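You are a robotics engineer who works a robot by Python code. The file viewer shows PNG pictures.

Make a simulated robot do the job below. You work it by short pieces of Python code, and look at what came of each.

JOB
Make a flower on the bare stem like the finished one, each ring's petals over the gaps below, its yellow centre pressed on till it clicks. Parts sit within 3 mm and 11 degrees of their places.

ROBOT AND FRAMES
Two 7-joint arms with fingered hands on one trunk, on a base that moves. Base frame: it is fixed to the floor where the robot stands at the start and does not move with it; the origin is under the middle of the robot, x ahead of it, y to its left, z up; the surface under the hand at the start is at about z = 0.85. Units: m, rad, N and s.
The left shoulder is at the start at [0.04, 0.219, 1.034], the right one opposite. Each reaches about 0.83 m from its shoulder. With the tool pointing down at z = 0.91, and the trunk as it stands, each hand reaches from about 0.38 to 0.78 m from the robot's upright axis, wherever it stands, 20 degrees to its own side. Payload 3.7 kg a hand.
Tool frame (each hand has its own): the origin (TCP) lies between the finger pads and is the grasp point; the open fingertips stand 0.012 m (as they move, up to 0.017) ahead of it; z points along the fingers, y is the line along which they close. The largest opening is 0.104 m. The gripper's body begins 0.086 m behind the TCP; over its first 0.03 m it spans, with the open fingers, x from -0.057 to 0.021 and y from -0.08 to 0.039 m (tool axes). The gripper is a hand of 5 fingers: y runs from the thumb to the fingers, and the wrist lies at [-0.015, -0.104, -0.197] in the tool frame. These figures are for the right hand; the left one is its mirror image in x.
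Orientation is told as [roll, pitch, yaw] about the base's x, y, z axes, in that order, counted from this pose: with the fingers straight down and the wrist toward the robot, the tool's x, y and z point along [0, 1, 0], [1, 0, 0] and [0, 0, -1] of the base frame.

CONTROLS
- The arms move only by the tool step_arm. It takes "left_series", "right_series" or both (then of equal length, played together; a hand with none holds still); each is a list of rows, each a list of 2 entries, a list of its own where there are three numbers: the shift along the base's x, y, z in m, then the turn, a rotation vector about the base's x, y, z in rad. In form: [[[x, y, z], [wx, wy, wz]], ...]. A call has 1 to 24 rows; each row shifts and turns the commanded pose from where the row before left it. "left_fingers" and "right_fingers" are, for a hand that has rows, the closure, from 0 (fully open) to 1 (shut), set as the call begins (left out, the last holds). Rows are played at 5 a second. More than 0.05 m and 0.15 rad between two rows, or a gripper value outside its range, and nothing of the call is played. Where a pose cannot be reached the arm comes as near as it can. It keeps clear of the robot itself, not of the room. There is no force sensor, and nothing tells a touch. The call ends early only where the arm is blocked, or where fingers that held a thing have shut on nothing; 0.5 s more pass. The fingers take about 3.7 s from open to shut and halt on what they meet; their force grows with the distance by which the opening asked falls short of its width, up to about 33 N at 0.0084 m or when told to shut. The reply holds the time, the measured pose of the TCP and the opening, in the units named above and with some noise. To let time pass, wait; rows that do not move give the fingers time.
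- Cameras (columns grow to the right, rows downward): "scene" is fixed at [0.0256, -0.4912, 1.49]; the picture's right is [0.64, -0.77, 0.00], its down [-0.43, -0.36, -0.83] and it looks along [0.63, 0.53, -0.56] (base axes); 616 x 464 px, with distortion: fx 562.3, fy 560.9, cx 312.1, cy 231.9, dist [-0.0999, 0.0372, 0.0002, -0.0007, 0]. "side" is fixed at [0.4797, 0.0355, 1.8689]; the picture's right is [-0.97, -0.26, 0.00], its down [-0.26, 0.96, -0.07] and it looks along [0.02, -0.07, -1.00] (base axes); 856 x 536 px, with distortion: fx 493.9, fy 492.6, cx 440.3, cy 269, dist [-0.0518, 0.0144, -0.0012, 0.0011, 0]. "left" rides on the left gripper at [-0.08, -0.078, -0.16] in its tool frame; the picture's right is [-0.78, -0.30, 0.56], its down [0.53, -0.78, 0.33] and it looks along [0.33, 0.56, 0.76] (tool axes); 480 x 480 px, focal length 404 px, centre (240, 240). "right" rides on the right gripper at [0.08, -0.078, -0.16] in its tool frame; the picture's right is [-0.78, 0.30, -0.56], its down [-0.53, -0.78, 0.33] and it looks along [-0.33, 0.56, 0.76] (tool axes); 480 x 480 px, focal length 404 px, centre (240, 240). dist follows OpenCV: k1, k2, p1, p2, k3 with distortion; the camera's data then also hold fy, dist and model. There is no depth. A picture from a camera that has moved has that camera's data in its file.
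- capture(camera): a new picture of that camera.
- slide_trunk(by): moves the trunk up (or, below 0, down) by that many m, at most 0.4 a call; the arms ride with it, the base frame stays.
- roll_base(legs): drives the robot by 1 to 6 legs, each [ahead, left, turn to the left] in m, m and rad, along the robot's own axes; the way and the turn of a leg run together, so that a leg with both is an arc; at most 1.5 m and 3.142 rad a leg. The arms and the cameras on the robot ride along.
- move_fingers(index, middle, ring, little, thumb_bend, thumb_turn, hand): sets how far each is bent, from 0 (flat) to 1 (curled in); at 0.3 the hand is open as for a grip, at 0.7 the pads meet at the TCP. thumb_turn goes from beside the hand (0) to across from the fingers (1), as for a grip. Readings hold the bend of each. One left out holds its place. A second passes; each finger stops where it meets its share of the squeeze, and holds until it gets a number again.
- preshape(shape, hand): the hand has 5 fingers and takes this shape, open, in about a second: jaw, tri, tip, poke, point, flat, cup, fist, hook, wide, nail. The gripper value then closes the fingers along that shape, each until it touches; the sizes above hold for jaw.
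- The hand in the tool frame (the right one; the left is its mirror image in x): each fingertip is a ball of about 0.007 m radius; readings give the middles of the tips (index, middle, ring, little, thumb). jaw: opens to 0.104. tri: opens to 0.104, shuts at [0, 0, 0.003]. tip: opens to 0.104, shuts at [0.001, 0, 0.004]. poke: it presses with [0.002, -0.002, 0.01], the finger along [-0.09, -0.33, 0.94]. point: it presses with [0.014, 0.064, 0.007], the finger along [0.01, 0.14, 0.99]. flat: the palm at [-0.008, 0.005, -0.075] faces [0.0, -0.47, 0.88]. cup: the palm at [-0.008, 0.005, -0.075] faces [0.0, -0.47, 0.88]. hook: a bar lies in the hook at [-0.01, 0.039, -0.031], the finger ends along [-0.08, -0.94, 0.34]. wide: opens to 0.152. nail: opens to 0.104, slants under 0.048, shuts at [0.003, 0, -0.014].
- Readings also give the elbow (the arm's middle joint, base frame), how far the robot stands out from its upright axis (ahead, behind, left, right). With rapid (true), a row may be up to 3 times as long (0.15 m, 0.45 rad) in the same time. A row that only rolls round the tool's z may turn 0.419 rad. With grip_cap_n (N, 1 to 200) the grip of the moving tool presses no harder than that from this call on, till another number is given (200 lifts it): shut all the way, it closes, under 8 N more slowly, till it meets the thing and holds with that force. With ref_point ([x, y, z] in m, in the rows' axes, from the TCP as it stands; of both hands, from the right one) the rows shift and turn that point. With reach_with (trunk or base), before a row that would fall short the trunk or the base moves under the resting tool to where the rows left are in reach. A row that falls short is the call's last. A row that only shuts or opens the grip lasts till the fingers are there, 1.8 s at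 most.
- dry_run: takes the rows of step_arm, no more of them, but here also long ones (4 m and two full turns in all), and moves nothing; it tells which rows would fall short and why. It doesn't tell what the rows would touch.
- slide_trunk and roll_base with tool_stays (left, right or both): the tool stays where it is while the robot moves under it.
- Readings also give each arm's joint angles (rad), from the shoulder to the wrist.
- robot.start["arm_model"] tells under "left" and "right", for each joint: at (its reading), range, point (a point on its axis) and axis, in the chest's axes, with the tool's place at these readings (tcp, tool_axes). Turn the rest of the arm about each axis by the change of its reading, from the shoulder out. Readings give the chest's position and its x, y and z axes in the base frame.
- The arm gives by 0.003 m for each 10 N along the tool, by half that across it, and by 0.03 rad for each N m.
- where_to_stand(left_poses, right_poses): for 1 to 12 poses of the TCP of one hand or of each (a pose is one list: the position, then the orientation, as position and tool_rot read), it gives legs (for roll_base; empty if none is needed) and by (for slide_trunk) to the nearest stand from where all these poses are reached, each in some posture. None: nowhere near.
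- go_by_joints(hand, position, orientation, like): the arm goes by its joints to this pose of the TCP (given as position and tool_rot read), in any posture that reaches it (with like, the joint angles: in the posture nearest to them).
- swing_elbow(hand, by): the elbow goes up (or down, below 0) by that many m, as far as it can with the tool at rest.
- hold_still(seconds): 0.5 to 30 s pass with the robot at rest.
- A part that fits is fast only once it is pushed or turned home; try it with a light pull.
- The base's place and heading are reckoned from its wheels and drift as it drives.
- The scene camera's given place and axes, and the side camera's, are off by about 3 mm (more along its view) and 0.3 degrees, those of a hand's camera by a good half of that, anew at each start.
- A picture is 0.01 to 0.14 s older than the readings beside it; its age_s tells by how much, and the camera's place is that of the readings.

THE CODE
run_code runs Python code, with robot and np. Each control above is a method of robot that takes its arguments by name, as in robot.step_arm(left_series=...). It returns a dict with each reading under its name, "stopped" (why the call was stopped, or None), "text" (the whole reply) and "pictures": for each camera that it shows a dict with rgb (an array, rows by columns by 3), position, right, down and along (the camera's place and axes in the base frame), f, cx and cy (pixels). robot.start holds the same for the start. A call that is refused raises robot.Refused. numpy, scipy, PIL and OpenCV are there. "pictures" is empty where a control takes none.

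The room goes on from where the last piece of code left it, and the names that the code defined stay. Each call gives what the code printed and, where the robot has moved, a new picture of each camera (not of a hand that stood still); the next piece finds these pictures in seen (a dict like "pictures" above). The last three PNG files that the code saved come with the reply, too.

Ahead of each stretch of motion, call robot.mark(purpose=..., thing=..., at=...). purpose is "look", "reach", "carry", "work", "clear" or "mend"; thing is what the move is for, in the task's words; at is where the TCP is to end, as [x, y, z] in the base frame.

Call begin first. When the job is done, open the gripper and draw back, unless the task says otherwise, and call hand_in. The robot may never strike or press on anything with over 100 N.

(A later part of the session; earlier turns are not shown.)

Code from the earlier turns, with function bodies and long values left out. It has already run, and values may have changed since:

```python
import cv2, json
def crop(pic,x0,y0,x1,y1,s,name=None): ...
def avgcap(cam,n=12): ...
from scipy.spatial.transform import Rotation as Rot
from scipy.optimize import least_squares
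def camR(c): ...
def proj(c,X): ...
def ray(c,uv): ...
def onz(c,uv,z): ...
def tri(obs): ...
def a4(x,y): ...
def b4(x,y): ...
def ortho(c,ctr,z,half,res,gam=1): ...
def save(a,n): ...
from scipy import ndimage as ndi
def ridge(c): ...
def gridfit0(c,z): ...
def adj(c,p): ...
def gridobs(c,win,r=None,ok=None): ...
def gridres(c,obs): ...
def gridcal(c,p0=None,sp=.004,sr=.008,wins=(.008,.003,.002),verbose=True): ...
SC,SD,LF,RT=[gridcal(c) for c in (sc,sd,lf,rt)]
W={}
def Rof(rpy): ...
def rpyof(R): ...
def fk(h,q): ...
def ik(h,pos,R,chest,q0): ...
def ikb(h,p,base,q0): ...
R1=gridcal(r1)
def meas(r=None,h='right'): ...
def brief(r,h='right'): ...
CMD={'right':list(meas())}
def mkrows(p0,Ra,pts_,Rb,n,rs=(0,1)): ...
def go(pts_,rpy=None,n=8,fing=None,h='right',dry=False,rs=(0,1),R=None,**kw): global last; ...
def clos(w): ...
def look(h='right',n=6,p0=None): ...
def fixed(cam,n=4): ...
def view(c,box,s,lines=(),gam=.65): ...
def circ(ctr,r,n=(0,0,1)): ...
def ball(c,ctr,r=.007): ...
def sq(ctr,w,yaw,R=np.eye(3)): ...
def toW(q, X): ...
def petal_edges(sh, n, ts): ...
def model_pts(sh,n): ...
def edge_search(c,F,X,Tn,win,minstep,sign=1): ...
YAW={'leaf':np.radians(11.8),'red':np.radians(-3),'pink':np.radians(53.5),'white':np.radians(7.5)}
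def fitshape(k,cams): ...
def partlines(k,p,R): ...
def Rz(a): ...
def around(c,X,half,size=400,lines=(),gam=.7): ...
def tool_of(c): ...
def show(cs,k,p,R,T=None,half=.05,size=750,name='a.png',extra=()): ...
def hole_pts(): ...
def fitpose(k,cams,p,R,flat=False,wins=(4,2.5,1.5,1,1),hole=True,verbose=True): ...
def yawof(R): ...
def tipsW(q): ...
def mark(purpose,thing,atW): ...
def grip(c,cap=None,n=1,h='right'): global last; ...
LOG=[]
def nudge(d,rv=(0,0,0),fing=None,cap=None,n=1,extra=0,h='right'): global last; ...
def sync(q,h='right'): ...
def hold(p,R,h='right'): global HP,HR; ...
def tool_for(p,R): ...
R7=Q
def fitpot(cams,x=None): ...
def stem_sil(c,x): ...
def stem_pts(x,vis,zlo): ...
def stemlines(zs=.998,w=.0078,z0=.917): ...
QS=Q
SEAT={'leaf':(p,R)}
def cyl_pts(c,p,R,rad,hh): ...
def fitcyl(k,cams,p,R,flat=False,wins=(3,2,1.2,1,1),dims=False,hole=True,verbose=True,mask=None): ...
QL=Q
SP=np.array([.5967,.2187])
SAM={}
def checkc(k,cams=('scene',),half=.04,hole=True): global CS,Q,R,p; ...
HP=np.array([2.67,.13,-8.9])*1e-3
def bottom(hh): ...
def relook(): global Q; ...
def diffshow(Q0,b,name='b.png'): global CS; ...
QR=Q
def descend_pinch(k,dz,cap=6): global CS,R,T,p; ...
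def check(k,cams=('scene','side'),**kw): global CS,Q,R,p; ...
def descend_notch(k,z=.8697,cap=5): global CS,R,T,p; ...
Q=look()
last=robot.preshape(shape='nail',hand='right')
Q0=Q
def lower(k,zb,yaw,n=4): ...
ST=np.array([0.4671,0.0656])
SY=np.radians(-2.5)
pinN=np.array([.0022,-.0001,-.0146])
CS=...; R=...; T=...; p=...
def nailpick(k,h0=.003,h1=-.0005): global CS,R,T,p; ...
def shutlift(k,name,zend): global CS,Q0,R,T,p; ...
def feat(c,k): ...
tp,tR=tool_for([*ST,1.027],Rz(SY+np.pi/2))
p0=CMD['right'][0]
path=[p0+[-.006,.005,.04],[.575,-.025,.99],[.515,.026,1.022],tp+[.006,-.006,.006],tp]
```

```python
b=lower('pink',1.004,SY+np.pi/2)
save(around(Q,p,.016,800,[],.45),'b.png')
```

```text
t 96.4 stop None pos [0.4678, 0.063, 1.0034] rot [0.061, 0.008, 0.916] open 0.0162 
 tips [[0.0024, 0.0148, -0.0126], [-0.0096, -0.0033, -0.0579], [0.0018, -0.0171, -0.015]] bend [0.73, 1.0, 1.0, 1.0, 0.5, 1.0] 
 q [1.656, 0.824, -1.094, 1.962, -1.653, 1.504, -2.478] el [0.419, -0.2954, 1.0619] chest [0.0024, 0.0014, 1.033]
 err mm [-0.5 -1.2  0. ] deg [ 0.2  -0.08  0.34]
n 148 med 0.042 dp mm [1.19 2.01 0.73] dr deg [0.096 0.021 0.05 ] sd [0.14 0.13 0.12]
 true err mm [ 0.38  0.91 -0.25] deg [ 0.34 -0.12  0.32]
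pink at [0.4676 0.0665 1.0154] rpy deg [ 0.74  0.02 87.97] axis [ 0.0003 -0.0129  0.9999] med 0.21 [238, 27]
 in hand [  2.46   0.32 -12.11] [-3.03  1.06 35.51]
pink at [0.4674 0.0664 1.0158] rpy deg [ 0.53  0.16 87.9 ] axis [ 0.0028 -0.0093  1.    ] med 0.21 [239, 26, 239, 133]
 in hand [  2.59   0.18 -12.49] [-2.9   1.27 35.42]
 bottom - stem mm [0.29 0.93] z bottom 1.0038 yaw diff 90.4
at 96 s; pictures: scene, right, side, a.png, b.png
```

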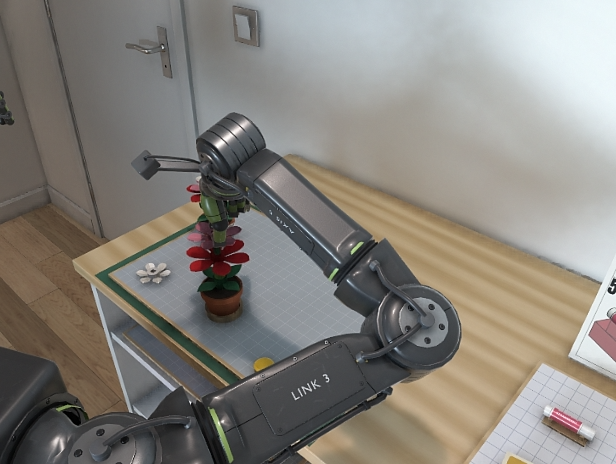

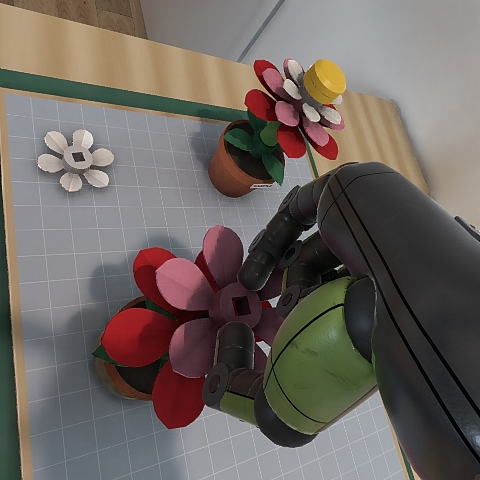

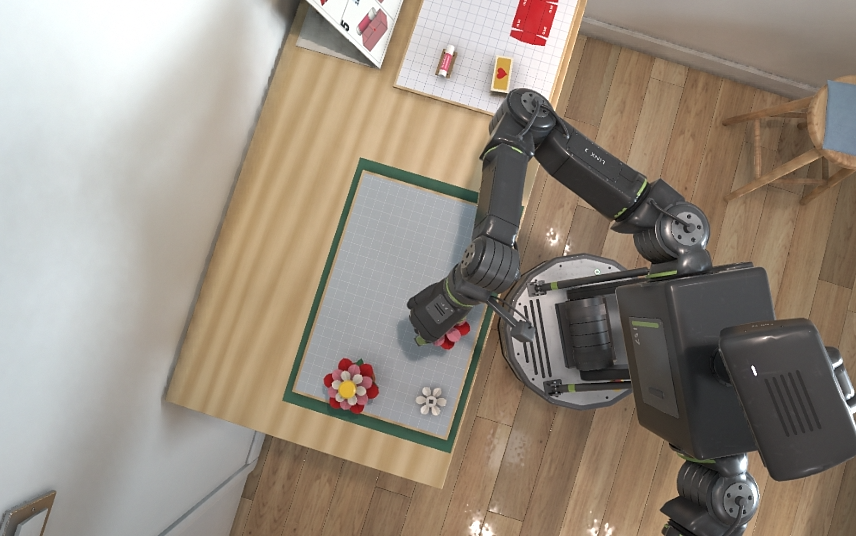

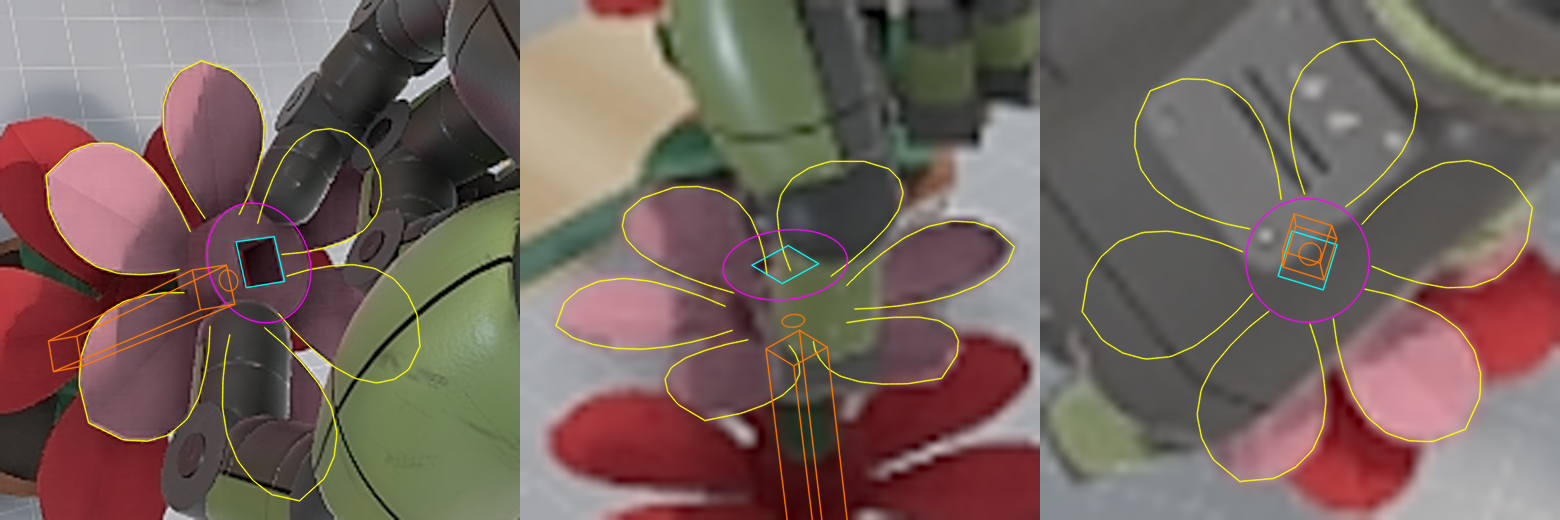

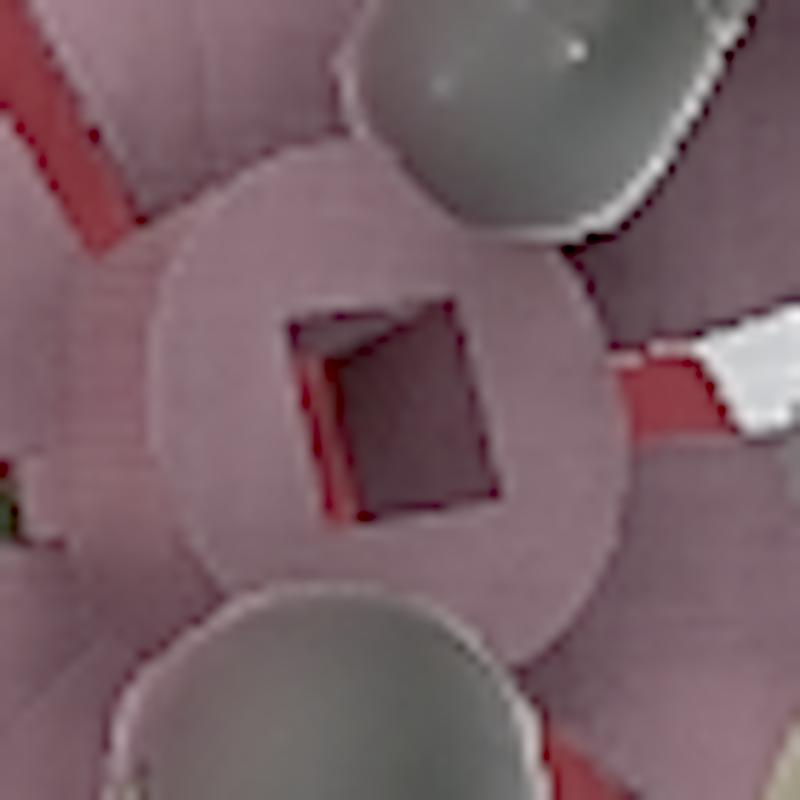

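```python
def thread(k):
    global b
    nudge(np.r_[ST-b[:2],0.9995-b[2]],n=2); relook(); b=bottom(.012); print('off',(b[:2]-ST)*1e3,b[2])
    if np.abs(b[:2]-ST).max()>.0007:
        nudge(np.r_[ST-b[:2],0]); relook(); b=bottom(.012); print('off',(b[:2]-ST)*1e3,b[2])
    if np.abs(b[:2]-ST).max()<.0008:
        p0=CMD['right'][0]; d=np.r_[ST-b[:2],0]
        go([p0+d+[0,0,-.0015],p0+d+[0,0,-.007]],n=4)
    check(k); save(around(Q,p,.016,800,[],.45),'b.png')
thread('pink')
```

```text
t 97.1 stop None pos [0.4659, 0.0619, 0.9991] rot [0.059, 0.006, 0.914] open 0.0162 
 tips [[0.0024, 0.0148, -0.0126], [-0.0096, -0.0033, -0.0579], [0.0018, -0.0171, -0.015]] bend [0.73, 1.0, 1.0, 1.0, 0.5, 1.0] 
 q [1.649, 0.833, -1.094, 1.976, -1.658, 1.499, -2.475] el [0.4204, -0.3004, 1.0585] chest [0.0024, 0.0014, 1.033]
n 149 med 0.042 dp mm [1.46 1.27 0.36] dr deg [0.039 0.021 0.011] sd [0.14 0.13 0.12]
 true err mm [-0.64 -0.85  0.66] deg [-0.02 -0.03 -0.05]
off [-0.6343 -0.8507] 1.0001546058579915
t 97.6 stop None pos [0.4654, 0.0624, 1.0003] rot [0.059, 0.006, 0.914] open 0.0162 
 tips [[0.0024, 0.0148, -0.0126], [-0.0096, -0.0033, -0.0579], [0.0018, -0.0171, -0.015]] bend [0.73, 1.0, 1.0, 1.0, 0.5, 1.0] 
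 q [1.651, 0.827, -1.094, 1.97, -1.658, 1.499, -2.475] el [0.4219, -0.2992, 1.0588] chest [0.0024, 0.0016, 1.033]
n 152 med 0.038 dp mm [1.42 3.47 0.37] dr deg [ 0.082 -0.015  0.088] sd [0.14 0.12 0.12]
 true err mm [-0.4   0.67  0.8 ] deg [-0.01  0.01  0.02]
off [-0.4008  0.6675] 1.0009499958310566
t 98.7 stop None pos [0.4665, 0.0622, 0.9917] rot [0.059, 0.006, 0.914] open 0.0162 
 tips [[0.0024, 0.0148, -0.0126], [-0.0096, -0.0033, -0.0579], [0.0018, -0.0171, -0.015]] bend [0.73, 1.0, 1.0, 1.0, 0.5, 1.0] 
 q [1.635, 0.836, -1.1, 1.981, -1.669, 1.487, -2.475] el [0.4204, -0.2989, 1.0581] chest [0.0023, 0.0014, 1.033]
 err mm [-1.9 -2.  -1.6] deg [-0.09 -0.1  -0.07]
n 154 med 0.041 dp mm [ 2.    1.65 -0.31] dr deg [-0.002 -0.048 -0.004] sd [0.13 0.12 0.11]
 true err mm [ 0.41 -0.06  0.23] deg [-0.01 -0.01  0.  ]
pink at [0.4675 0.0655 1.0062] rpy deg [ 1.68  1.63 88.04] axis [ 0.0284 -0.0293  0.9992] med 0.21 [245, 28]
 in hand [  2.68   0.17 -12.46] [-1.36  0.15 35.6 ]
pink at [0.4674 0.0655 1.0064] rpy deg [ 1.43  1.63 88.  ] axis [ 0.0285 -0.0249  0.9993] med 0.22 [244, 28, 259, 135]
 in hand [  2.76   0.11 -12.7 ] [-1.36  0.4  35.55]
 bottom - stem mm [-0.07  0.17] z bottom 0.9944 yaw diff 90.48
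at 99 s; pictures: scene, right, side, a.png, b.png
```

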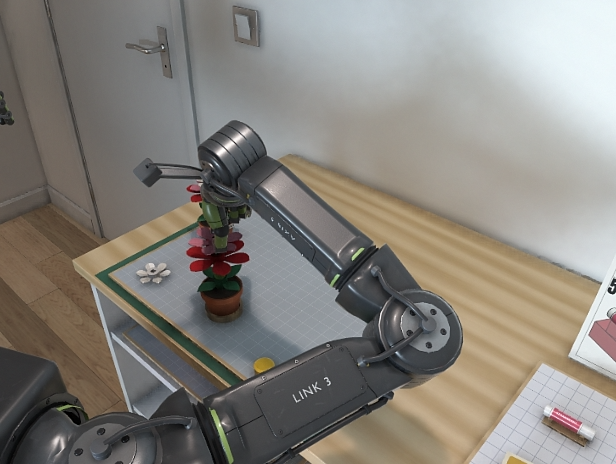

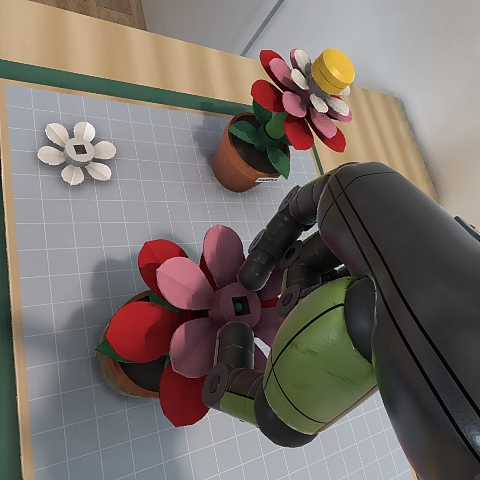

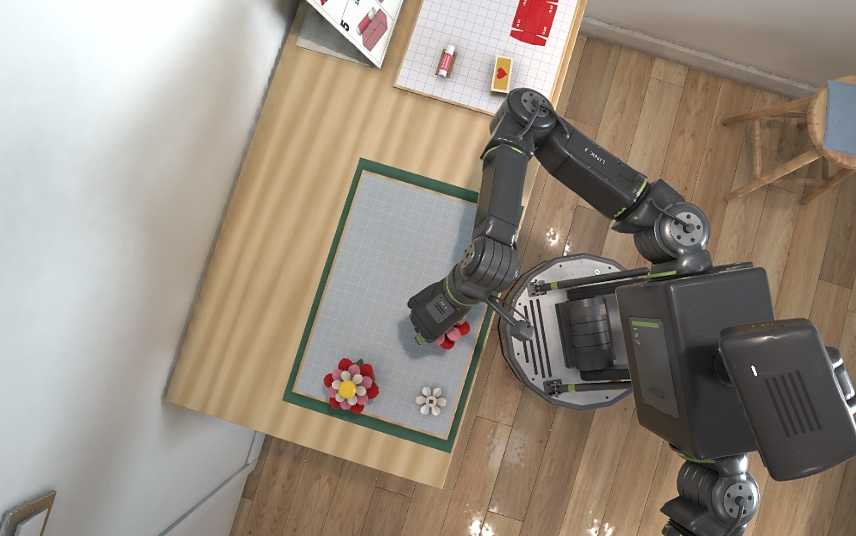

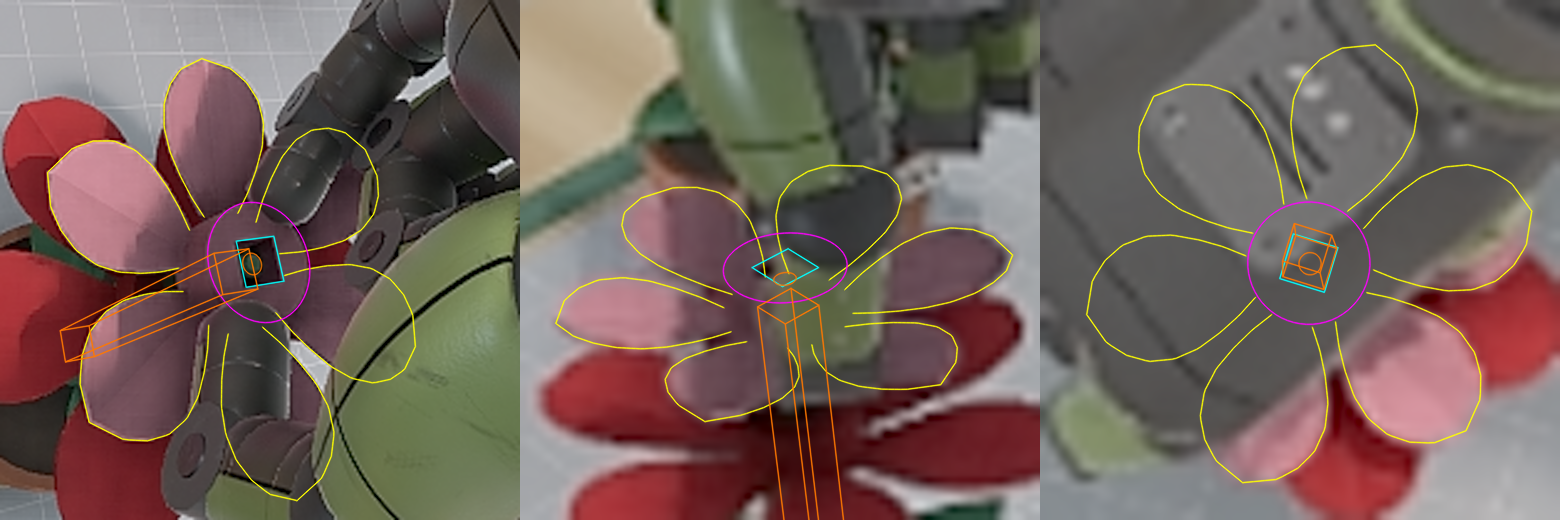

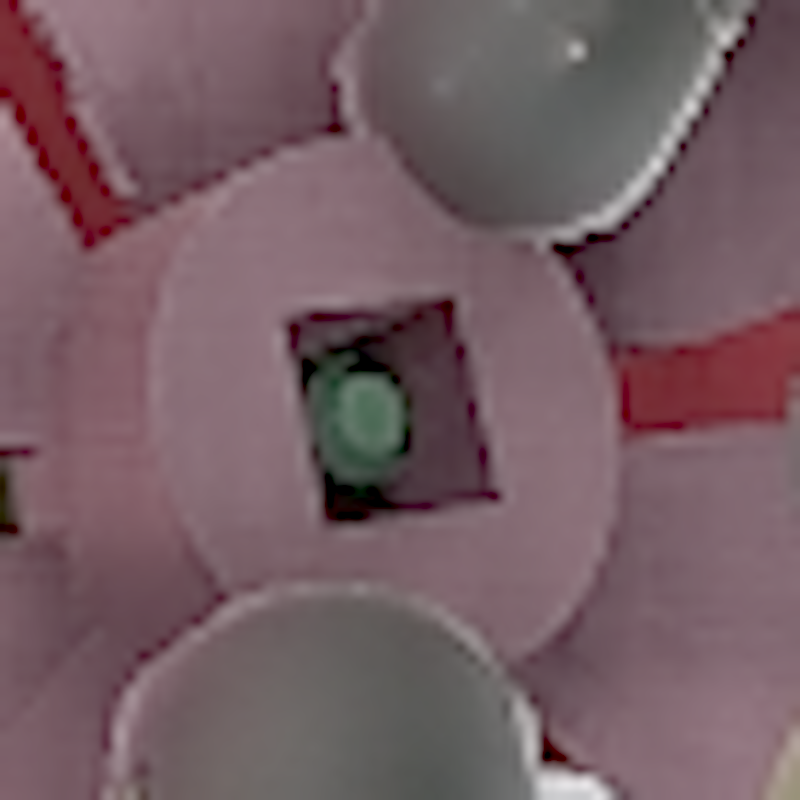

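```python
p0=CMD['right'][0]; hp=HP.copy()
go(p0+[-.0002,.0001,-.005],n=3); check('pink',hole=False)
if abs(HP[2]-hp[2])<.001 and R[2,2]>.998 and p[2]<1.0028:
    p0=CMD['right'][0]
    go(p0+np.r_[(ST-p[:2])*.7,.9905-p[2]],n=4); check('pink',hole=False)
    if last['stopped'] is None and p[2]<.994:
        mark('clear','pink petal ring',[*ST,1.02])
        grip(clos(.031)); relook(); CS=[Q,fixed('scene'),fixed('side')]
        p,R=fitpose('pink',CS,np.array([*ST,.9885]),Rz(SY+np.pi/2),hole=False); SEAT['pink']=(p,R)
        show(CS,'pink',p,R,half=.06,size=520,name='b.png')
        SAM['pink']=fitpose('pink',[R7,QS,LF,SC,SD,R1],*SAM['pink'],hole=False)
```

```text
t 99.7 stop None pos [0.4678, 0.0624, 0.9869] rot [0.063, 0.006, 0.913] open 0.0155 
 tips [[0.0024, 0.0148, -0.0126], [-0.0096, -0.0033, -0.0579], [0.0018, -0.0171, -0.0144]] bend [0.73, 1.0, 1.0, 1.0, 0.5, 1.0] 
 q [1.623, 0.843, -1.103, 1.991, -1.679, 1.477, -2.473] el [0.4224, -0.3012, 1.0533] chest [0.0023, 0.0014, 1.033]
 err mm [-0.8 -1.8 -1.7] deg [ 0.05  0.1  -0.13]
n 149 med 0.038 dp mm [ 0.98  3.64 -0.33] dr deg [-0.078  0.014  0.124] sd [0.12 0.12 0.11]
 true err mm [ 0.47 -0.39 -1.02] deg [ 0.02  0.01 -0.02]
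pink at [0.467  0.0653 1.0004] rpy deg [ 1.7   1.22 86.77] axis [ 0.0213 -0.0297  0.9993] med 0.18 [244]
 in hand [  3.33  -0.19 -12.71] [-1.77  0.09 34.37]
pink at [0.4672 0.0653 1.0001] rpy deg [ 1.94  1.31 86.77] axis [ 0.0228 -0.0339  0.9992] med 0.18 [246, 246, 137]
 in hand [  3.2   -0.07 -12.41] [-1.67 -0.14 34.37]
 bottom - stem mm [-0.21  0.12] z bottom 0.9881 yaw diff 89.25
t 101.0 stop None pos [0.4665, 0.0616, 0.9781] rot [0.061, 0.006, 0.913] open 0.0155 
 tips [[0.0024, 0.0148, -0.0126], [-0.0096, -0.0033, -0.0579], [0.0023, -0.0167, -0.0149]] bend [0.73, 1.0, 1.0, 1.0, 0.5, 1.0] 
 q [1.602, 0.85, -1.112, 2.009, -1.698, 1.461, -2.466] el [0.4183, -0.3035, 1.0495] chest [0.0024, 0.0014, 1.033]
 err mm [-2.5 -2.4  0.2] deg [-0.04 -0.   -0.11]
n 144 med 0.041 dp mm [1.77 2.39 1.07] dr deg [ 0.042 -0.04  -0.042] sd [0.12 0.12 0.1 ]
 true err mm [-0.53  0.12 -0.07] deg [-0.04 -0.01 -0.01]
pink at [0.4666 0.0656 0.9903] rpy deg [ 1.2   0.02 86.94] axis [ 0.0004 -0.0209  0.9998] med 0.21 [242]
 in hand [  3.19  -0.13 -12.31] [-2.98  0.5  34.56]
pink at [0.4665 0.0656 0.9906] rpy deg [ 1.16  0.46 86.9 ] axis [ 0.0081 -0.0203  0.9998] med 0.24 [242, 224, 138]
 in hand [  3.27  -0.21 -12.58] [-2.54  0.56 34.5 ]
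 bottom - stem mm [-0.74  0.21] z bottom 0.9786 yaw diff 89.39
t 102.3 stop None pos [0.4663, 0.062, 0.9781] rot [0.06, 0.007, 0.915] open 0.0325 
 tips [[0.0021, 0.0233, -0.0137], [-0.0097, -0.0044, -0.0478], [0.0013, -0.0234, -0.0149]] bend [0.7, 0.93, 0.96, 0.97, 0.5, 1.0] 
 q [1.602, 0.848, -1.112, 2.009, -1.698, 1.461, -2.466] el [0.4183, -0.3035, 1.0495] chest [0.0024, 0.0015, 1.033]
n 142 med 0.034 dp mm [1.67 2.38 0.88] dr deg [ 0.046 -0.04  -0.036] sd [0.12 0.11 0.1 ]
 true err mm [-0.33  0.43 -0.09] deg [0.03 0.01 0.03]
pink at [0.4668 0.0654 0.988 ] rpy deg [ 0.43 -0.31 87.42] axis [-0.0055 -0.0074  1.    ] med 0.18 [259, 263, 129]
pink at [0.5962 0.219  0.9887] rpy deg [ 0.75 -0.67 91.03] axis [-0.0117 -0.0131  0.9998] med 0.24 [306, 311, 273, 288, 231, 238]
at 102 s; pictures: scene, right, side, a.png, b.png
```

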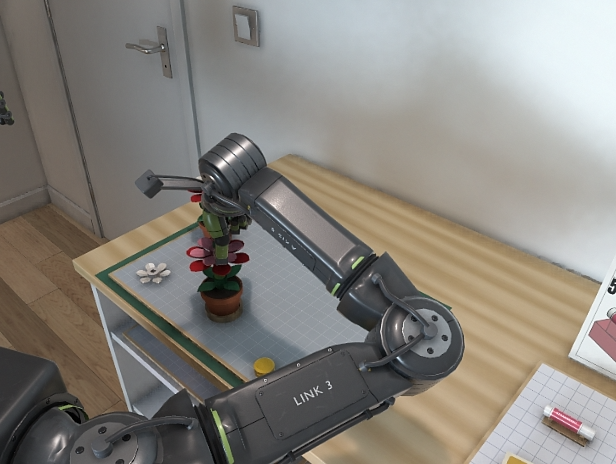

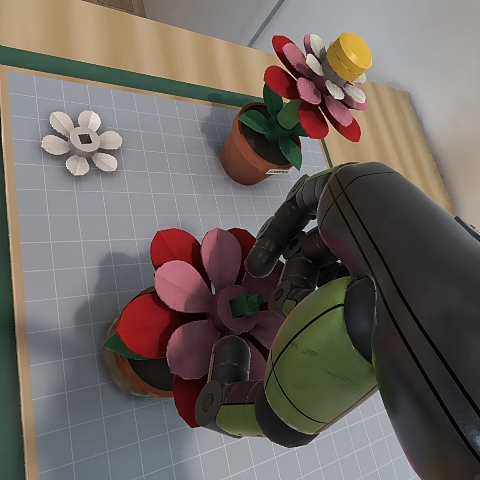

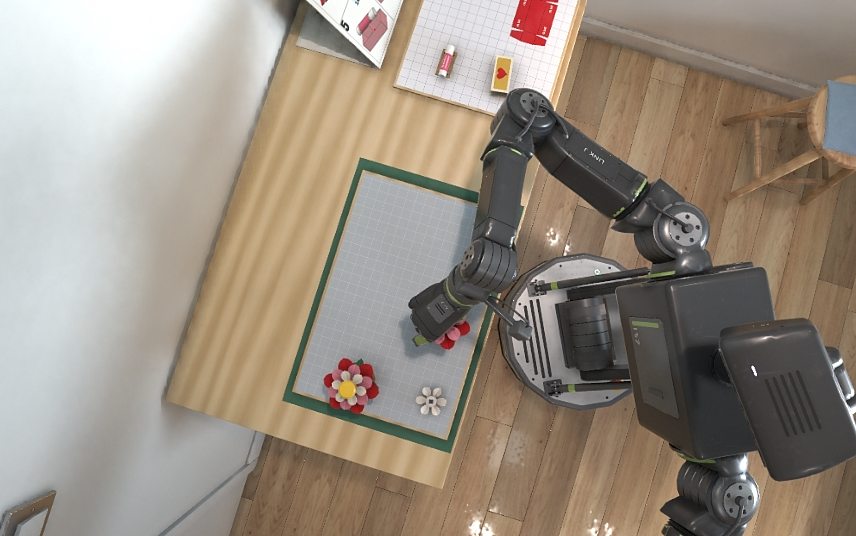

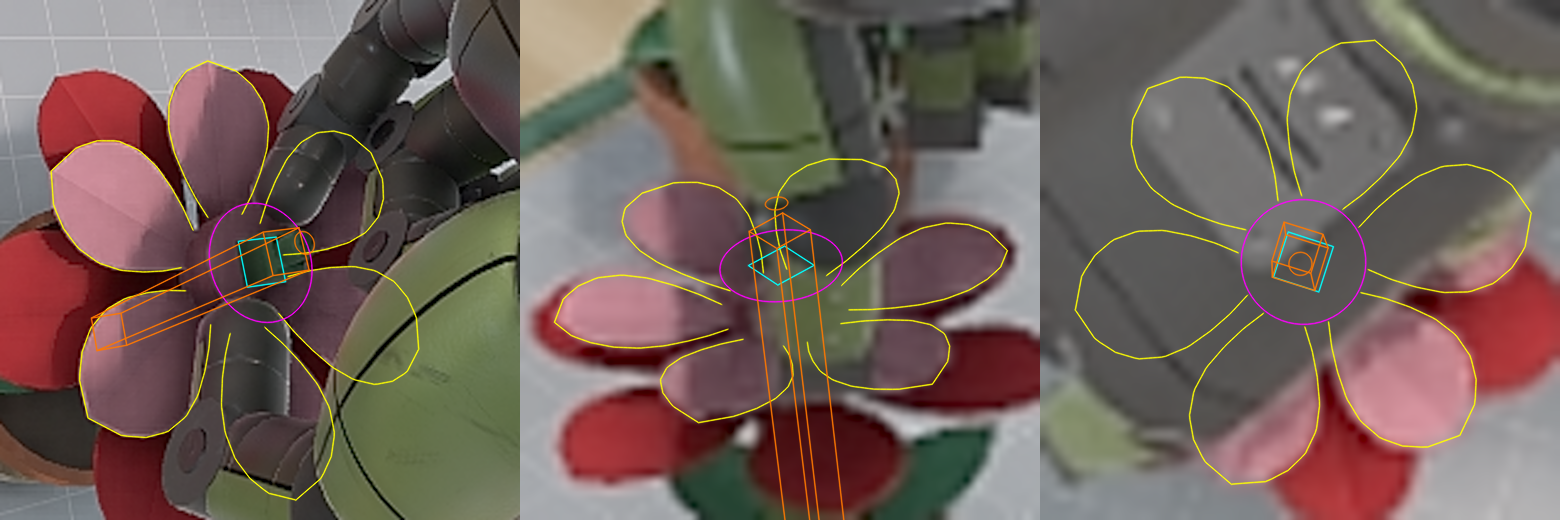

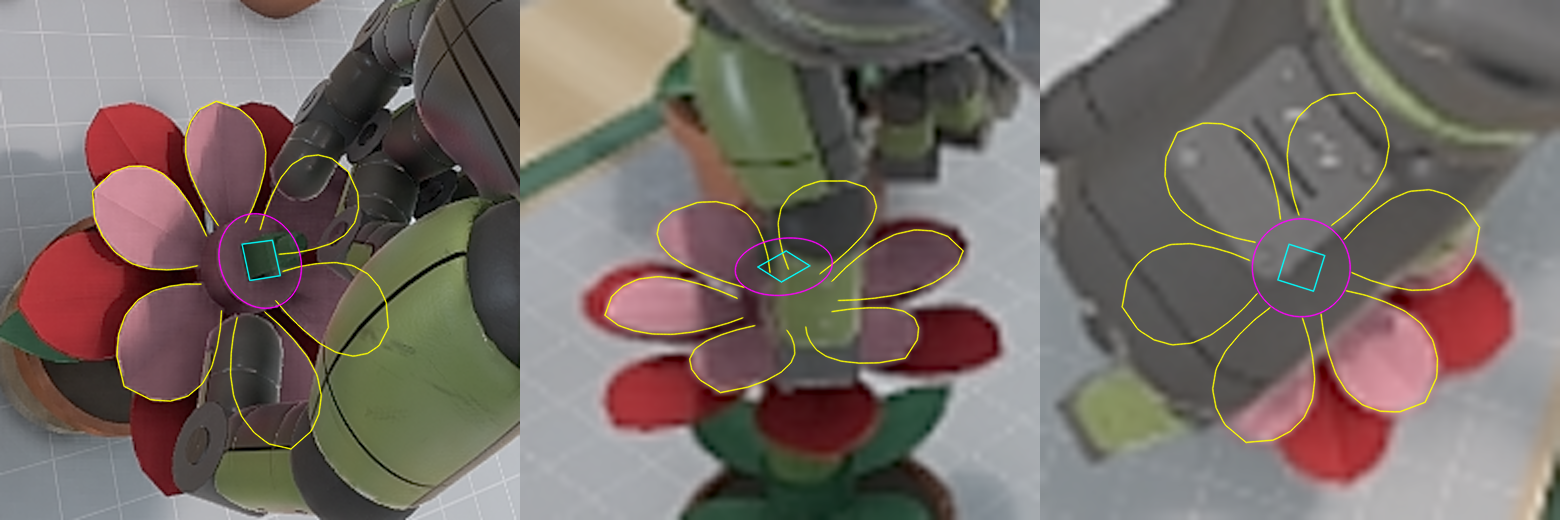

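```python
fitshape('white',[Q,QL,QS,R7,SC,SD,LF])
def ikq3(p,q3):
    Rb=Rz(.413); o=np.array([.0015,.0005,1.0337]); pos=Rb.T@(np.array(p[:3])-o); Rr=Rb.T@Rof(p[3:])
    def f(q):
        pp,RR,_=fk('right',q); return np.r_[(pp-pos)*100,Rot.from_matrix(RR@Rr.T).as_rotvec()*20,q[2]-q3]
    q=least_squares(f,np.array(last['right_joint angles'])).x; P_=fk('right',q)[2]@Rb.T+o; return q,P_[3],P_[5]
FL=np.vstack([L for k in SEAT for L,_ in partlines(k,*SEAT[k])]+[[[*ST,1.005]]])
SL=np.vstack([L for k in SAM for L,_ in partlines(k,*SAM[k])]+[circ([*SP,1.013],.015)])
def segd(a,b,P_):
    t=np.clip((P_-a)@(b-a)/((b-a)@(b-a)),0,1); return np.linalg.norm(P_-a-t[:,None]*(b-a),axis=1).min()
for roll in (.05,0):
  for q3 in (-1.1,-1.25,-1.4):
    q,el,wr=ikq3([.446,.225,.856,roll,0,.70],q3); print(roll,q.round(2),el,wr,segd(el,wr,FL))
Rg=Rof([.03,0,YAW['white']+np.pi/6]); tgt=W['white']+[0,0,.002]-Rg@pinN
for P_ in (FL,SL):
    X=(P_-tgt)@Rg; d=np.linalg.norm(np.maximum(np.maximum([-.058,-.1]-X[:,:2],X[:,:2]-[.024,.06]),0),axis=1); print(d.min())
```

```text
white [0.4476 0.2287] yaw 10.01 [ 31.2  -9.7  -4.9 189.6   3.4   5.2   6.7   8.    8.5   7.9   6.4   4.2] med 0.13 [424, 421, 426, 429, 421, 432, 186]
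0.05 [ 1.22  0.27 -1.1   1.79 -2.38  1.61 -2.16] [ 0.4221 -0.1286  0.9376] [0.3821 0.1386 1.0523] 0.04228145768893173
0.05 [ 1.35  0.32 -1.25  1.79 -2.28  1.51 -2.07] [ 0.4331 -0.1393  0.9729] [0.3821 0.1386 1.0523] 0.05019071136955012
0.05 [ 1.47  0.35 -1.4   1.79 -2.2   1.41 -1.98] [ 0.439  -0.1459  1.0085] [0.3821 0.1386 1.0523] 0.06094190694174337
0 [ 1.22  0.24 -1.1   1.78 -2.42  1.66 -2.19] [ 0.42   -0.1196  0.9368] [0.3757 0.1462 1.0533] 0.04322214891978306
0 [ 1.35  0.29 -1.25  1.78 -2.31  1.56 -2.08] [ 0.4316 -0.1304  0.9726] [0.3757 0.1462 1.0533] 0.050482700643849
0 [ 1.48  0.32 -1.4   1.78 -2.22  1.46 -2.  ] [ 0.4378 -0.1372  1.0089] [0.3757 0.1462 1.0533] 0.061737959691270945
0.023617525733112023
0.010520022449271462
at 102 s; pictures: none, as the robot has not moved
```

```python
def ikq3(p,q3,dz=0):
    Rb=Rz(.413); o=np.array([.0015,.0005,1.0337+dz]); pos=Rb.T@(np.array(p[:3])-o); Rr=Rb.T@Rof(p[3:])
    def f(q):
        pp,RR,_=fk('right',q); return np.r_[(pp-pos)*100,Rot.from_matrix(RR@Rr.T).as_rotvec()*20,q[2]-q3]
    q=least_squares(f,np.array(last['right_joint angles'])).x; P_=fk('right',q)[2]@Rb.T+o; return q,P_[3],P_[5]
for dz in (.06,.1,.14):
  for q3 in (-1.1,-1.25,-1.4,-1.55):
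    q,el,wr=ikq3([.446,.225,.856,.03,0,.70],q3,dz); print(dz,q.round(2),el,segd(el,wr,FL).round(3))
  for yaw in (.7,.9):
    q,el,wr=ikq3([.412,-.081,.869,0,0,yaw],-1.25,dz); print('  cap',yaw,q.round(2),el)
for l in LOG[::3]: print(l[1].round(3),rpyof(l[2]).round(2),l[5]['right_joint angles'],l[5]['right_elbow'])
```

```text
0.06 [ 1.06  0.26 -1.1   1.77 -2.55  1.56 -2.21] [ 0.4033 -0.1325  0.9508] 0.052
0.06 [ 1.19  0.31 -1.25  1.77 -2.45  1.48 -2.1 ] [ 0.4197 -0.141   0.9847] 0.058
0.06 [ 1.31  0.34 -1.4   1.77 -2.36  1.39 -2.  ] [ 0.431  -0.1454  1.0195] 0.066
0.06 [ 1.44  0.35 -1.55  1.77 -2.29  1.29 -1.91] [ 0.4376 -0.146   1.0547] 0.076
  cap 0.7 [ 1.13  1.45 -1.25  2.54 -2.19  1.11 -2.22] [ 0.2996 -0.4501  1.0757]
  cap 0.9 [ 1.13  1.49 -1.25  2.48 -2.04  0.97 -2.52] [ 0.2893 -0.457   1.0815]
0.1 [ 0.96  0.25 -1.1   1.75 -2.64  1.5  -2.24] [ 0.3886 -0.1379  0.9637] 0.06
0.1 [ 1.08  0.3  -1.25  1.75 -2.54  1.43 -2.12] [ 0.4078 -0.1449  0.9957] 0.064
0.1 [ 1.21  0.33 -1.4   1.75 -2.46  1.35 -2.02] [ 0.4222 -0.1478  1.0288] 0.071
0.1 [ 1.33  0.34 -1.55  1.75 -2.39  1.27 -1.92] [ 0.432  -0.147   1.0628] 0.08
  cap 0.7 [ 0.95  1.43 -1.25  2.51 -2.38  1.04 -2.18] [ 0.3005 -0.4482  1.1023]
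  cap 0.9 [ 0.96  1.47 -1.25  2.45 -2.21  0.89 -2.48] [ 0.292  -0.4546  1.1104]
0.14 [ 0.87  0.25 -1.1   1.7  -2.72  1.42 -2.27] [ 0.3728 -0.1427  0.9803] 0.069
0.14 [ 0.99  0.3  -1.25  1.7  -2.63  1.36 -2.15] [ 0.3942 -0.1483  1.0098] 0.071
0.14 [ 1.11  0.32 -1.4   1.7  -2.56  1.3  -2.03] [ 0.411  -0.1499  1.0408] 0.077
0.14 [ 1.23  0.34 -1.55  1.7  -2.49  1.23 -1.93] [ 0.4236 -0.1478  1.0729] 0.084
  cap 0.7 [ 0.79  1.39 -1.25  2.46 -2.55  0.98 -2.14] [ 0.3021 -0.4445  1.1255]
  cap 0.9 [ 0.81  1.43 -1.25  2.4  -2.38  0.82 -2.43] [ 0.2957 -0.4504  1.1352]
[0.649 0.047 0.871] [ 0.16 -0.    0.82] [1.431, 0.799, -1.239, 1.367, -1.662, 1.112, -2.969] [0.423, -0.2871, 1.0078]
[0.468 0.065 1.008] [0.15 0.01 0.73] [1.719, 0.852, -1.161, 1.984, -1.658, 1.484, -2.251] [0.4147, -0.3023, 1.0741]
[0.468 0.064 0.939] [0.15 0.01 0.73] [1.59, 0.915, -1.239, 2.093, -1.794, 1.353, -2.21] [0.4135, -0.32, 1.045]
[0.698 0.149 0.883] [0.16 0.   0.31] [1.552, 0.421, -1.361, 1.044, -2.021, 1.161, -2.328] [0.4398, -0.1666, 1.0333]
[0.47  0.065 1.031] [ 0.17 -0.01  0.76] [1.756, 0.852, -1.143, 1.943, -1.607, 1.477, -2.311] [0.414, -0.3042, 1.0835]
[0.468 0.064 1.018] [ 0.17 -0.01  0.76] [1.728, 0.867, -1.15, 1.976, -1.628, 1.456, -2.297] [0.4141, -0.3091, 1.0757]
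[0.467 0.065 0.959] [ 0.17 -0.01  0.76] [1.604, 0.916, -1.196, 2.073, -1.744, 1.354, -2.26] [0.4106, -0.322, 1.051]
[ 0.511 -0.1    0.875] [0.08 0.01 0.46] [1.382, 1.414, -1.227, 2.224, -1.906, 1.208, -2.299] [0.3123, -0.4404, 1.0305]
[ 0.51  -0.101  0.87 ] [ 0.08 -0.    0.39] [1.365, 1.414, -1.227, 2.253, -1.965, 1.23, -2.208] [0.3138, -0.4427, 1.0267]
[ 0.511 -0.103  0.884] [ 0.08 -0.    0.39] [1.391, 1.41, -1.201, 2.243, -1.925, 1.264, -2.227] [0.3139, -0.4431, 1.0284]
[ 0.501 -0.109  0.858] [ 0.06 -0.    0.39] [1.325, 1.45, -1.234, 2.299, -2.009, 1.206, -2.189] [0.3028, -0.4484, 1.0284]
[ 0.502 -0.108  0.871] [ 0.06 -0.    0.39] [1.349, 1.442, -1.206, 2.29, -1.97, 1.241, -2.204] [0.3056, -0.4466, 1.0257]
[0.467 0.066 0.991] [0.07 0.02 0.41] [1.702, 0.738, -1.166, 2.047, -1.85, 1.733, -1.894] [0.4289, -0.2714, 1.0757]
[ 0.636 -0.075  0.874] [ 0.05 -0.    0.4 ] [1.37, 1.112, -1.189, 1.74, -1.97, 1.232, -2.478] [0.3781, -0.3726, 1.0107]
[ 0.634 -0.074  0.856] [ 0.05 -0.01  0.4 ] [1.335, 1.121, -1.211, 1.752, -2.0, 1.182, -2.457] [0.3744, -0.3771, 1.0065]
[0.469 0.065 1.003] [0.06 0.01 0.92] [1.656, 0.824, -1.094, 1.962, -1.653, 1.504, -2.478] [0.419, -0.2954, 1.0619]
[0.469 0.064 0.994] [0.06 0.01 0.92] [1.635, 0.836, -1.1, 1.981, -1.669, 1.487, -2.475] [0.4204, -0.2989, 1.0581]
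[0.468 0.065 0.978] [0.06 0.01 0.92] [1.602, 0.848, -1.112, 2.009, -1.698, 1.461, -2.466] [0.4183, -0.3035, 1.0495]
at 102 s; pictures: none, as the robot has not moved
```

```python
p0=CMD['right'][0]
path=[p0+[-.001,.002,.022],p0+[-.006,.03,.04],[.450,.17,1.015],[tgt[0],tgt[1],.975]]
rows=mkrows(*CMD['right'],path+[tgt],Rg,16,(.15,.6)); d=robot.dry_run(right_series=rows); print(d['text'])
if d['text'].startswith('every row'):
    mark('reach','white petal ring',tgt)
    go(path,R=Rg,n=12,rs=(.2,.85)); relook()
```

```text
every row is in reach
right fingertips at the last pose, as now bent (base frame): [[0.464, 0.24, 0.871], [0.451, 0.214, 0.905], [0.46, 0.2, 0.914], [0.466, 0.19, 0.918], [0.429, 0.209, 0.873]]
t 105.7 stop None pos [0.4487, 0.2231, 0.9772] rot [0.029, 0.004, 0.693] open 0.0325 
 tips [[0.0021, 0.0233, -0.0137], [-0.0097, -0.0044, -0.0478], [0.0013, -0.0234, -0.0149]] bend [0.7, 0.93, 0.95, 0.96, 0.5, 1.0] 
 q [1.731, 0.318, -1.312, 1.693, -1.941, 1.534, -2.061] el [0.4314, -0.1377, 1.0876] chest [0.0017, 0.0016, 1.0342]
 err mm [-0.1 -4.3  2.2] deg [-0.19  0.14 -0.31]
n 71 med 0.018 dp mm [ 0.55  2.71 -0.34] dr deg [ 0.035 -0.089  0.013] sd [0.23 0.25 0.2 ]
 true err mm [ 0.52 -2.16  1.35] deg [-0.11  0.1  -0.3 ]
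at 106 s; pictures: scene, right, side
```

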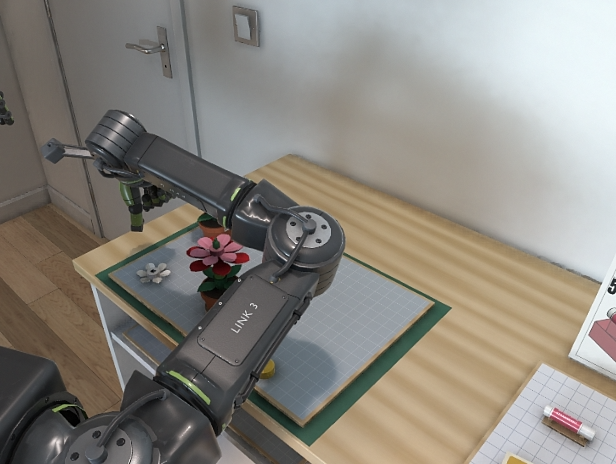

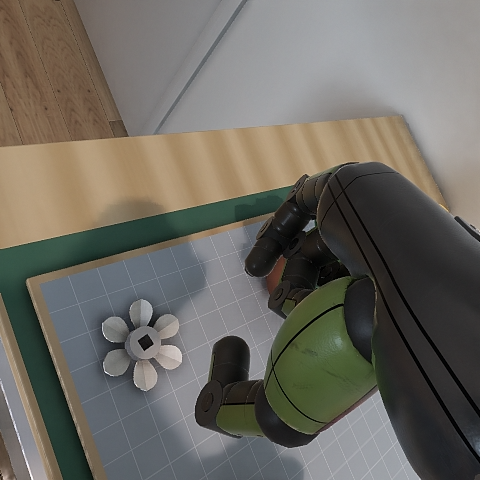

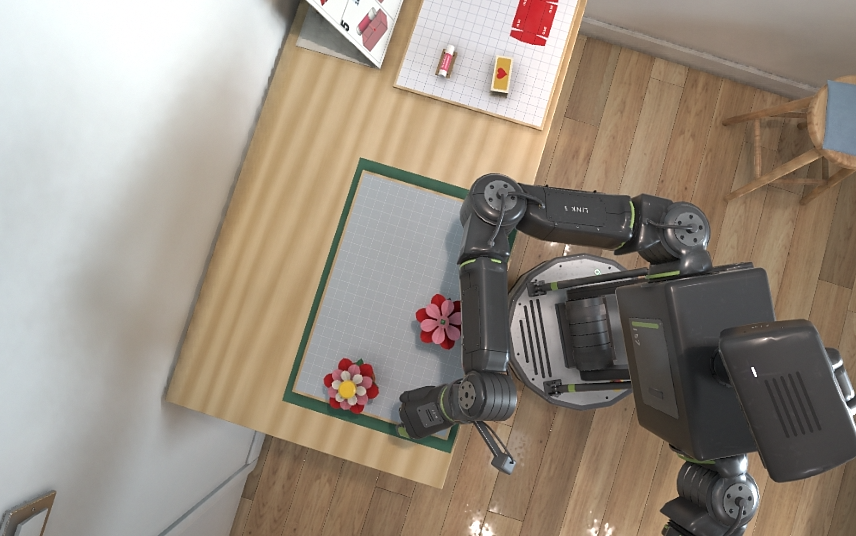

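```python
p,R=fitpose('white',[Q],W['white'],Rz(YAW['white']),flat=True)
go([[tgt[0],tgt[1],.93],tgt+[0,0,.016]],R=Rg,n=8,fing=clos(.029)); relook()
q,el,wr=ikq3([.446,.225,.856,.03,0,.70],last['right_joint angles'][2]-.02); print('forearm axis to flower at grasp',segd(el,wr,FL))
CS=[Q,fixed('scene')]; T=tipsW(Q)
p,R=fitpose('white',[Q],W['white'],Rz(YAW['white']),flat=True)
print((T[0]+T[4])/2-p)
show(CS,'white',p,R,T,half=.045)
```

```text
white at [0.4475 0.2288 0.87  ] rpy deg [ 0.    0.   10.03] axis [0. 0. 1.] med 0.13 [432, 28]
t 107.8 stop None pos [0.4463, 0.2258, 0.8716] rot [0.029, 0.003, 0.693] open 0.0282 
 tips [[0.0022, 0.0222, -0.014], [-0.0097, -0.0044, -0.0478], [0.0018, -0.0229, -0.0147]] bend [0.71, 0.93, 0.95, 0.96, 0.5, 1.0] 
 q [1.564, 0.344, -1.447, 1.784, -2.133, 1.407, -1.958] el [0.4413, -0.1438, 1.0327] chest [0.0017, 0.0016, 1.0342]
 err mm [-2.5 -1.6 -1.7] deg [-0.15  0.1  -0.31]
n 15 med 0.039 dp mm [1.66 1.67 1.44] dr deg [0.208 0.062 0.148] sd [0.45 0.7  0.33]
 true err mm [-1.86  1.21 -0.8 ] deg [ 0.11  0.14 -0.15]
forearm axis to flower at grasp 0.06659349530575058
white at [0.4475 0.2286 0.87  ] rpy deg [ 0.    0.   10.12] axis [0. 0. 1.] med 0.23 [346, 28]
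[-0.0018  0.0009  0.0169]
at 108 s; pictures: scene, right, side, a.png
```

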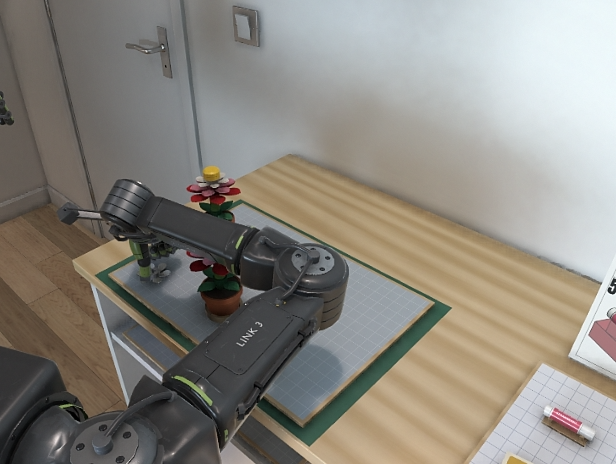

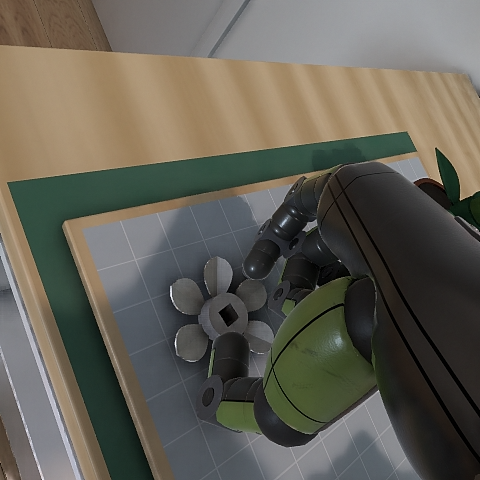

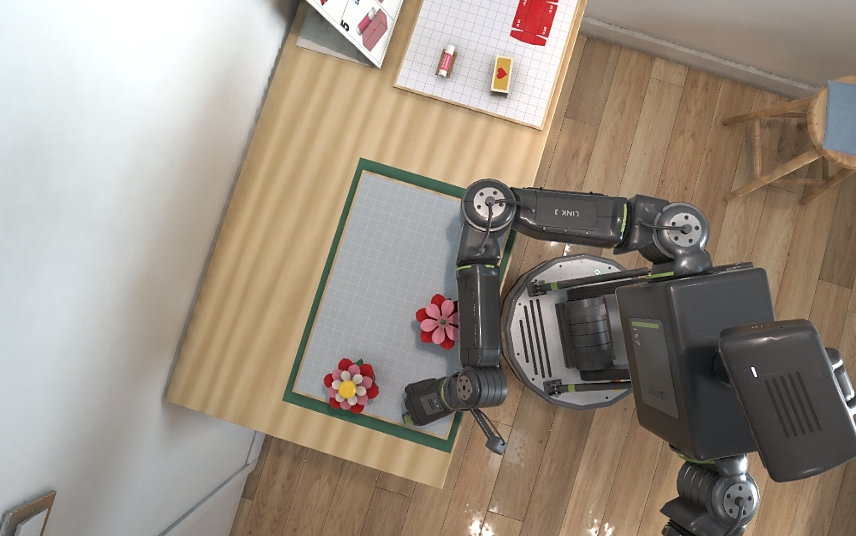

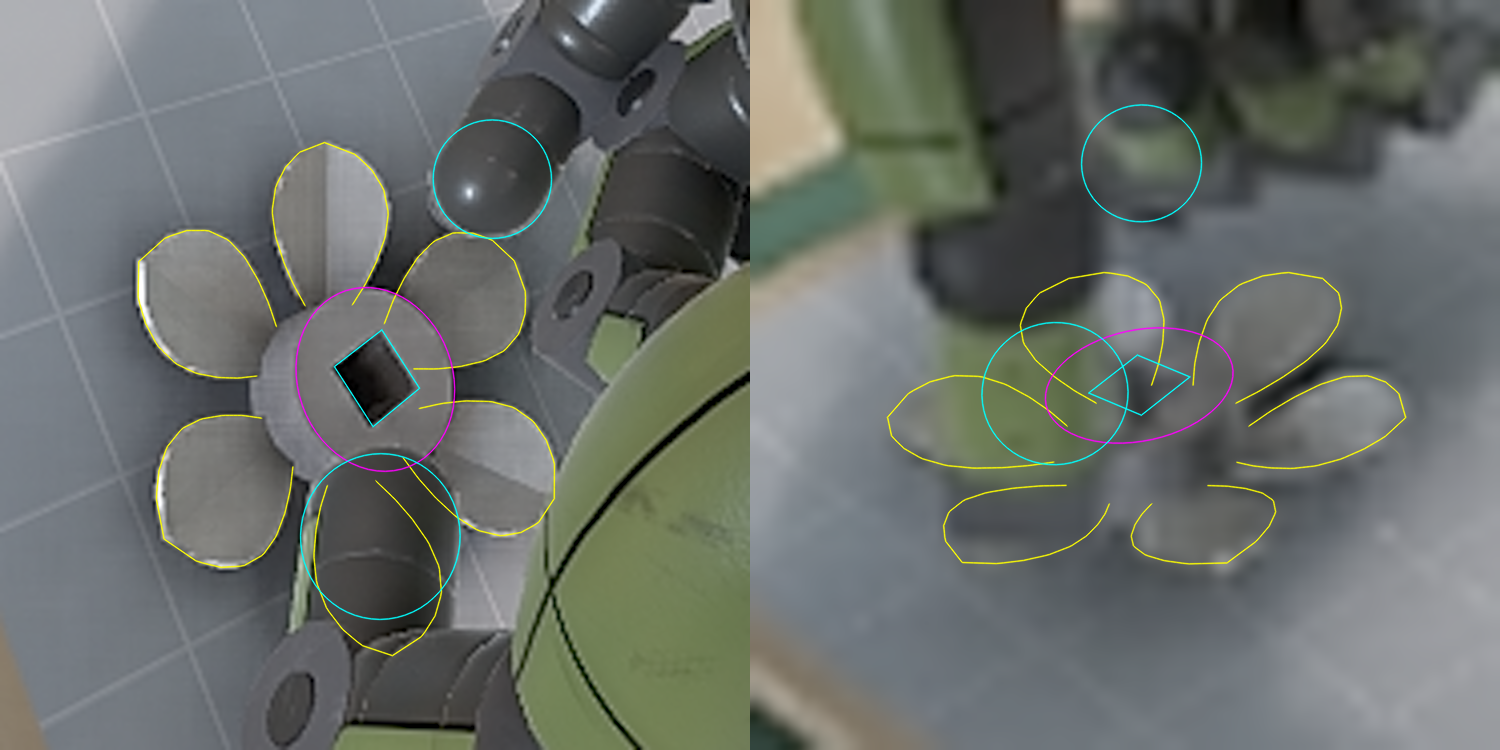

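```python
HM=np.zeros((480,480),np.uint8); cv2.fillPoly(HM,[np.array([[235,280],[250,220],[290,170],[370,155],[480,225],[480,480],[400,480],[370,420],[290,455],[190,435],[188,350],[200,290]])],1); HM=HM>0
def ridge(c):
    im=c['rgb'].astype(np.float32); g=im.mean(2)
    sat=(im.max(2)-im.min(2))/(im.max(2)+1)
    ok=(sat<0.35)&(im[...,2]>=im[...,0]*0.97)&(g>40)
    if ok.shape==(480,480): ok&=~HM
    ok=ndi.binary_erosion(ok,iterations=3)
    r=ndi.gaussian_filter(g,0.7)-ndi.gaussian_filter(g,2.0)
    return np.clip(r,-8,8),ok
relook(); p,R=fitpose('white',[Q],W['white'],Rz(YAW['white']))
nailpick('white')
save(around(Q,p,.04,800,[],.55),'b.png')
```

```text
n 10 med 0.011 dp mm [1.74 2.63 0.99] dr deg [0.    0.026 0.039] sd [0.71 0.92 0.8 ]
 true err mm [ 0.17  0.17 -0.35] deg [-0.21 -0.04 -0.11]
white at [0.4471 0.2288 0.8705] rpy deg [ 0.01 -0.34 10.02] axis [-0.0059 -0.0001  1.    ] med 0.17 [349, 28]
t 109.1 stop None pos [0.4487, 0.2248, 0.8577] rot [0.03, 0.003, 0.69] open 0.0282 
 tips [[0.0022, 0.0222, -0.014], [-0.0097, -0.0044, -0.0478], [0.0018, -0.0229, -0.0147]] bend [0.71, 0.93, 0.95, 0.96, 0.5, 1.0] 
 q [1.541, 0.351, -1.464, 1.785, -2.157, 1.386, -1.953] el [0.4408, -0.1482, 1.0279] chest [0.0018, 0.0015, 1.0342]
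 err mm [-0.  -2.6 -0.6] deg [-0.02  0.03 -0.22]
n 8 med 0.005 dp mm [0.31 2.9  0.27] dr deg [ 0.005 -0.024  0.141] sd [0.86 0.91 0.81]
 true err mm [ 0.57 -0.01  0.52] deg [-0.05  0.05 -0.03]
white at [0.4473 0.2289 0.8702] rpy deg [-0.27 -0.7  10.03] axis [-0.0123  0.0047  0.9999] med 0.24 [311, 28]
e [ 0.839  -0.2162  4.0231] [0.0013, 0.0019, 1.0]
t 109.9 stop None pos [0.4483, 0.2248, 0.858] rot [0.031, -0.002, 0.696] open 0.0286 
 tips [[0.0022, 0.0222, -0.014], [-0.0097, -0.0044, -0.0478], [0.0018, -0.0229, -0.0147]] bend [0.71, 0.93, 0.95, 0.96, 0.5, 1.0] 
 q [1.538, 0.353, -1.466, 1.787, -2.166, 1.379, -1.953] el [0.4425, -0.1434, 1.0268] chest [0.0016, 0.0013, 1.0342]
n 8 med 0.005 dp mm [-0.17  2.24 -0.35] dr deg [ 0.015 -0.034  0.085] sd [0.76 0.84 0.68]
 true err mm [0.92 0.16 2.63] deg [ 0.22 -0.29  0.21]
white at [0.4469 0.2288 0.8705] rpy deg [-0.11 -0.27 10.08] axis [-0.0047  0.002   1.    ] med 0.29 [284, 28]
[[ 18.3595  14.4751   1.1179]
 [-15.9492 -14.8037   1.6827]] [0.0011, 0.0016, 1.0]
e [1.2727 0.1434 2.6299]
at 110 s; pictures: scene, right, side, b.png
```

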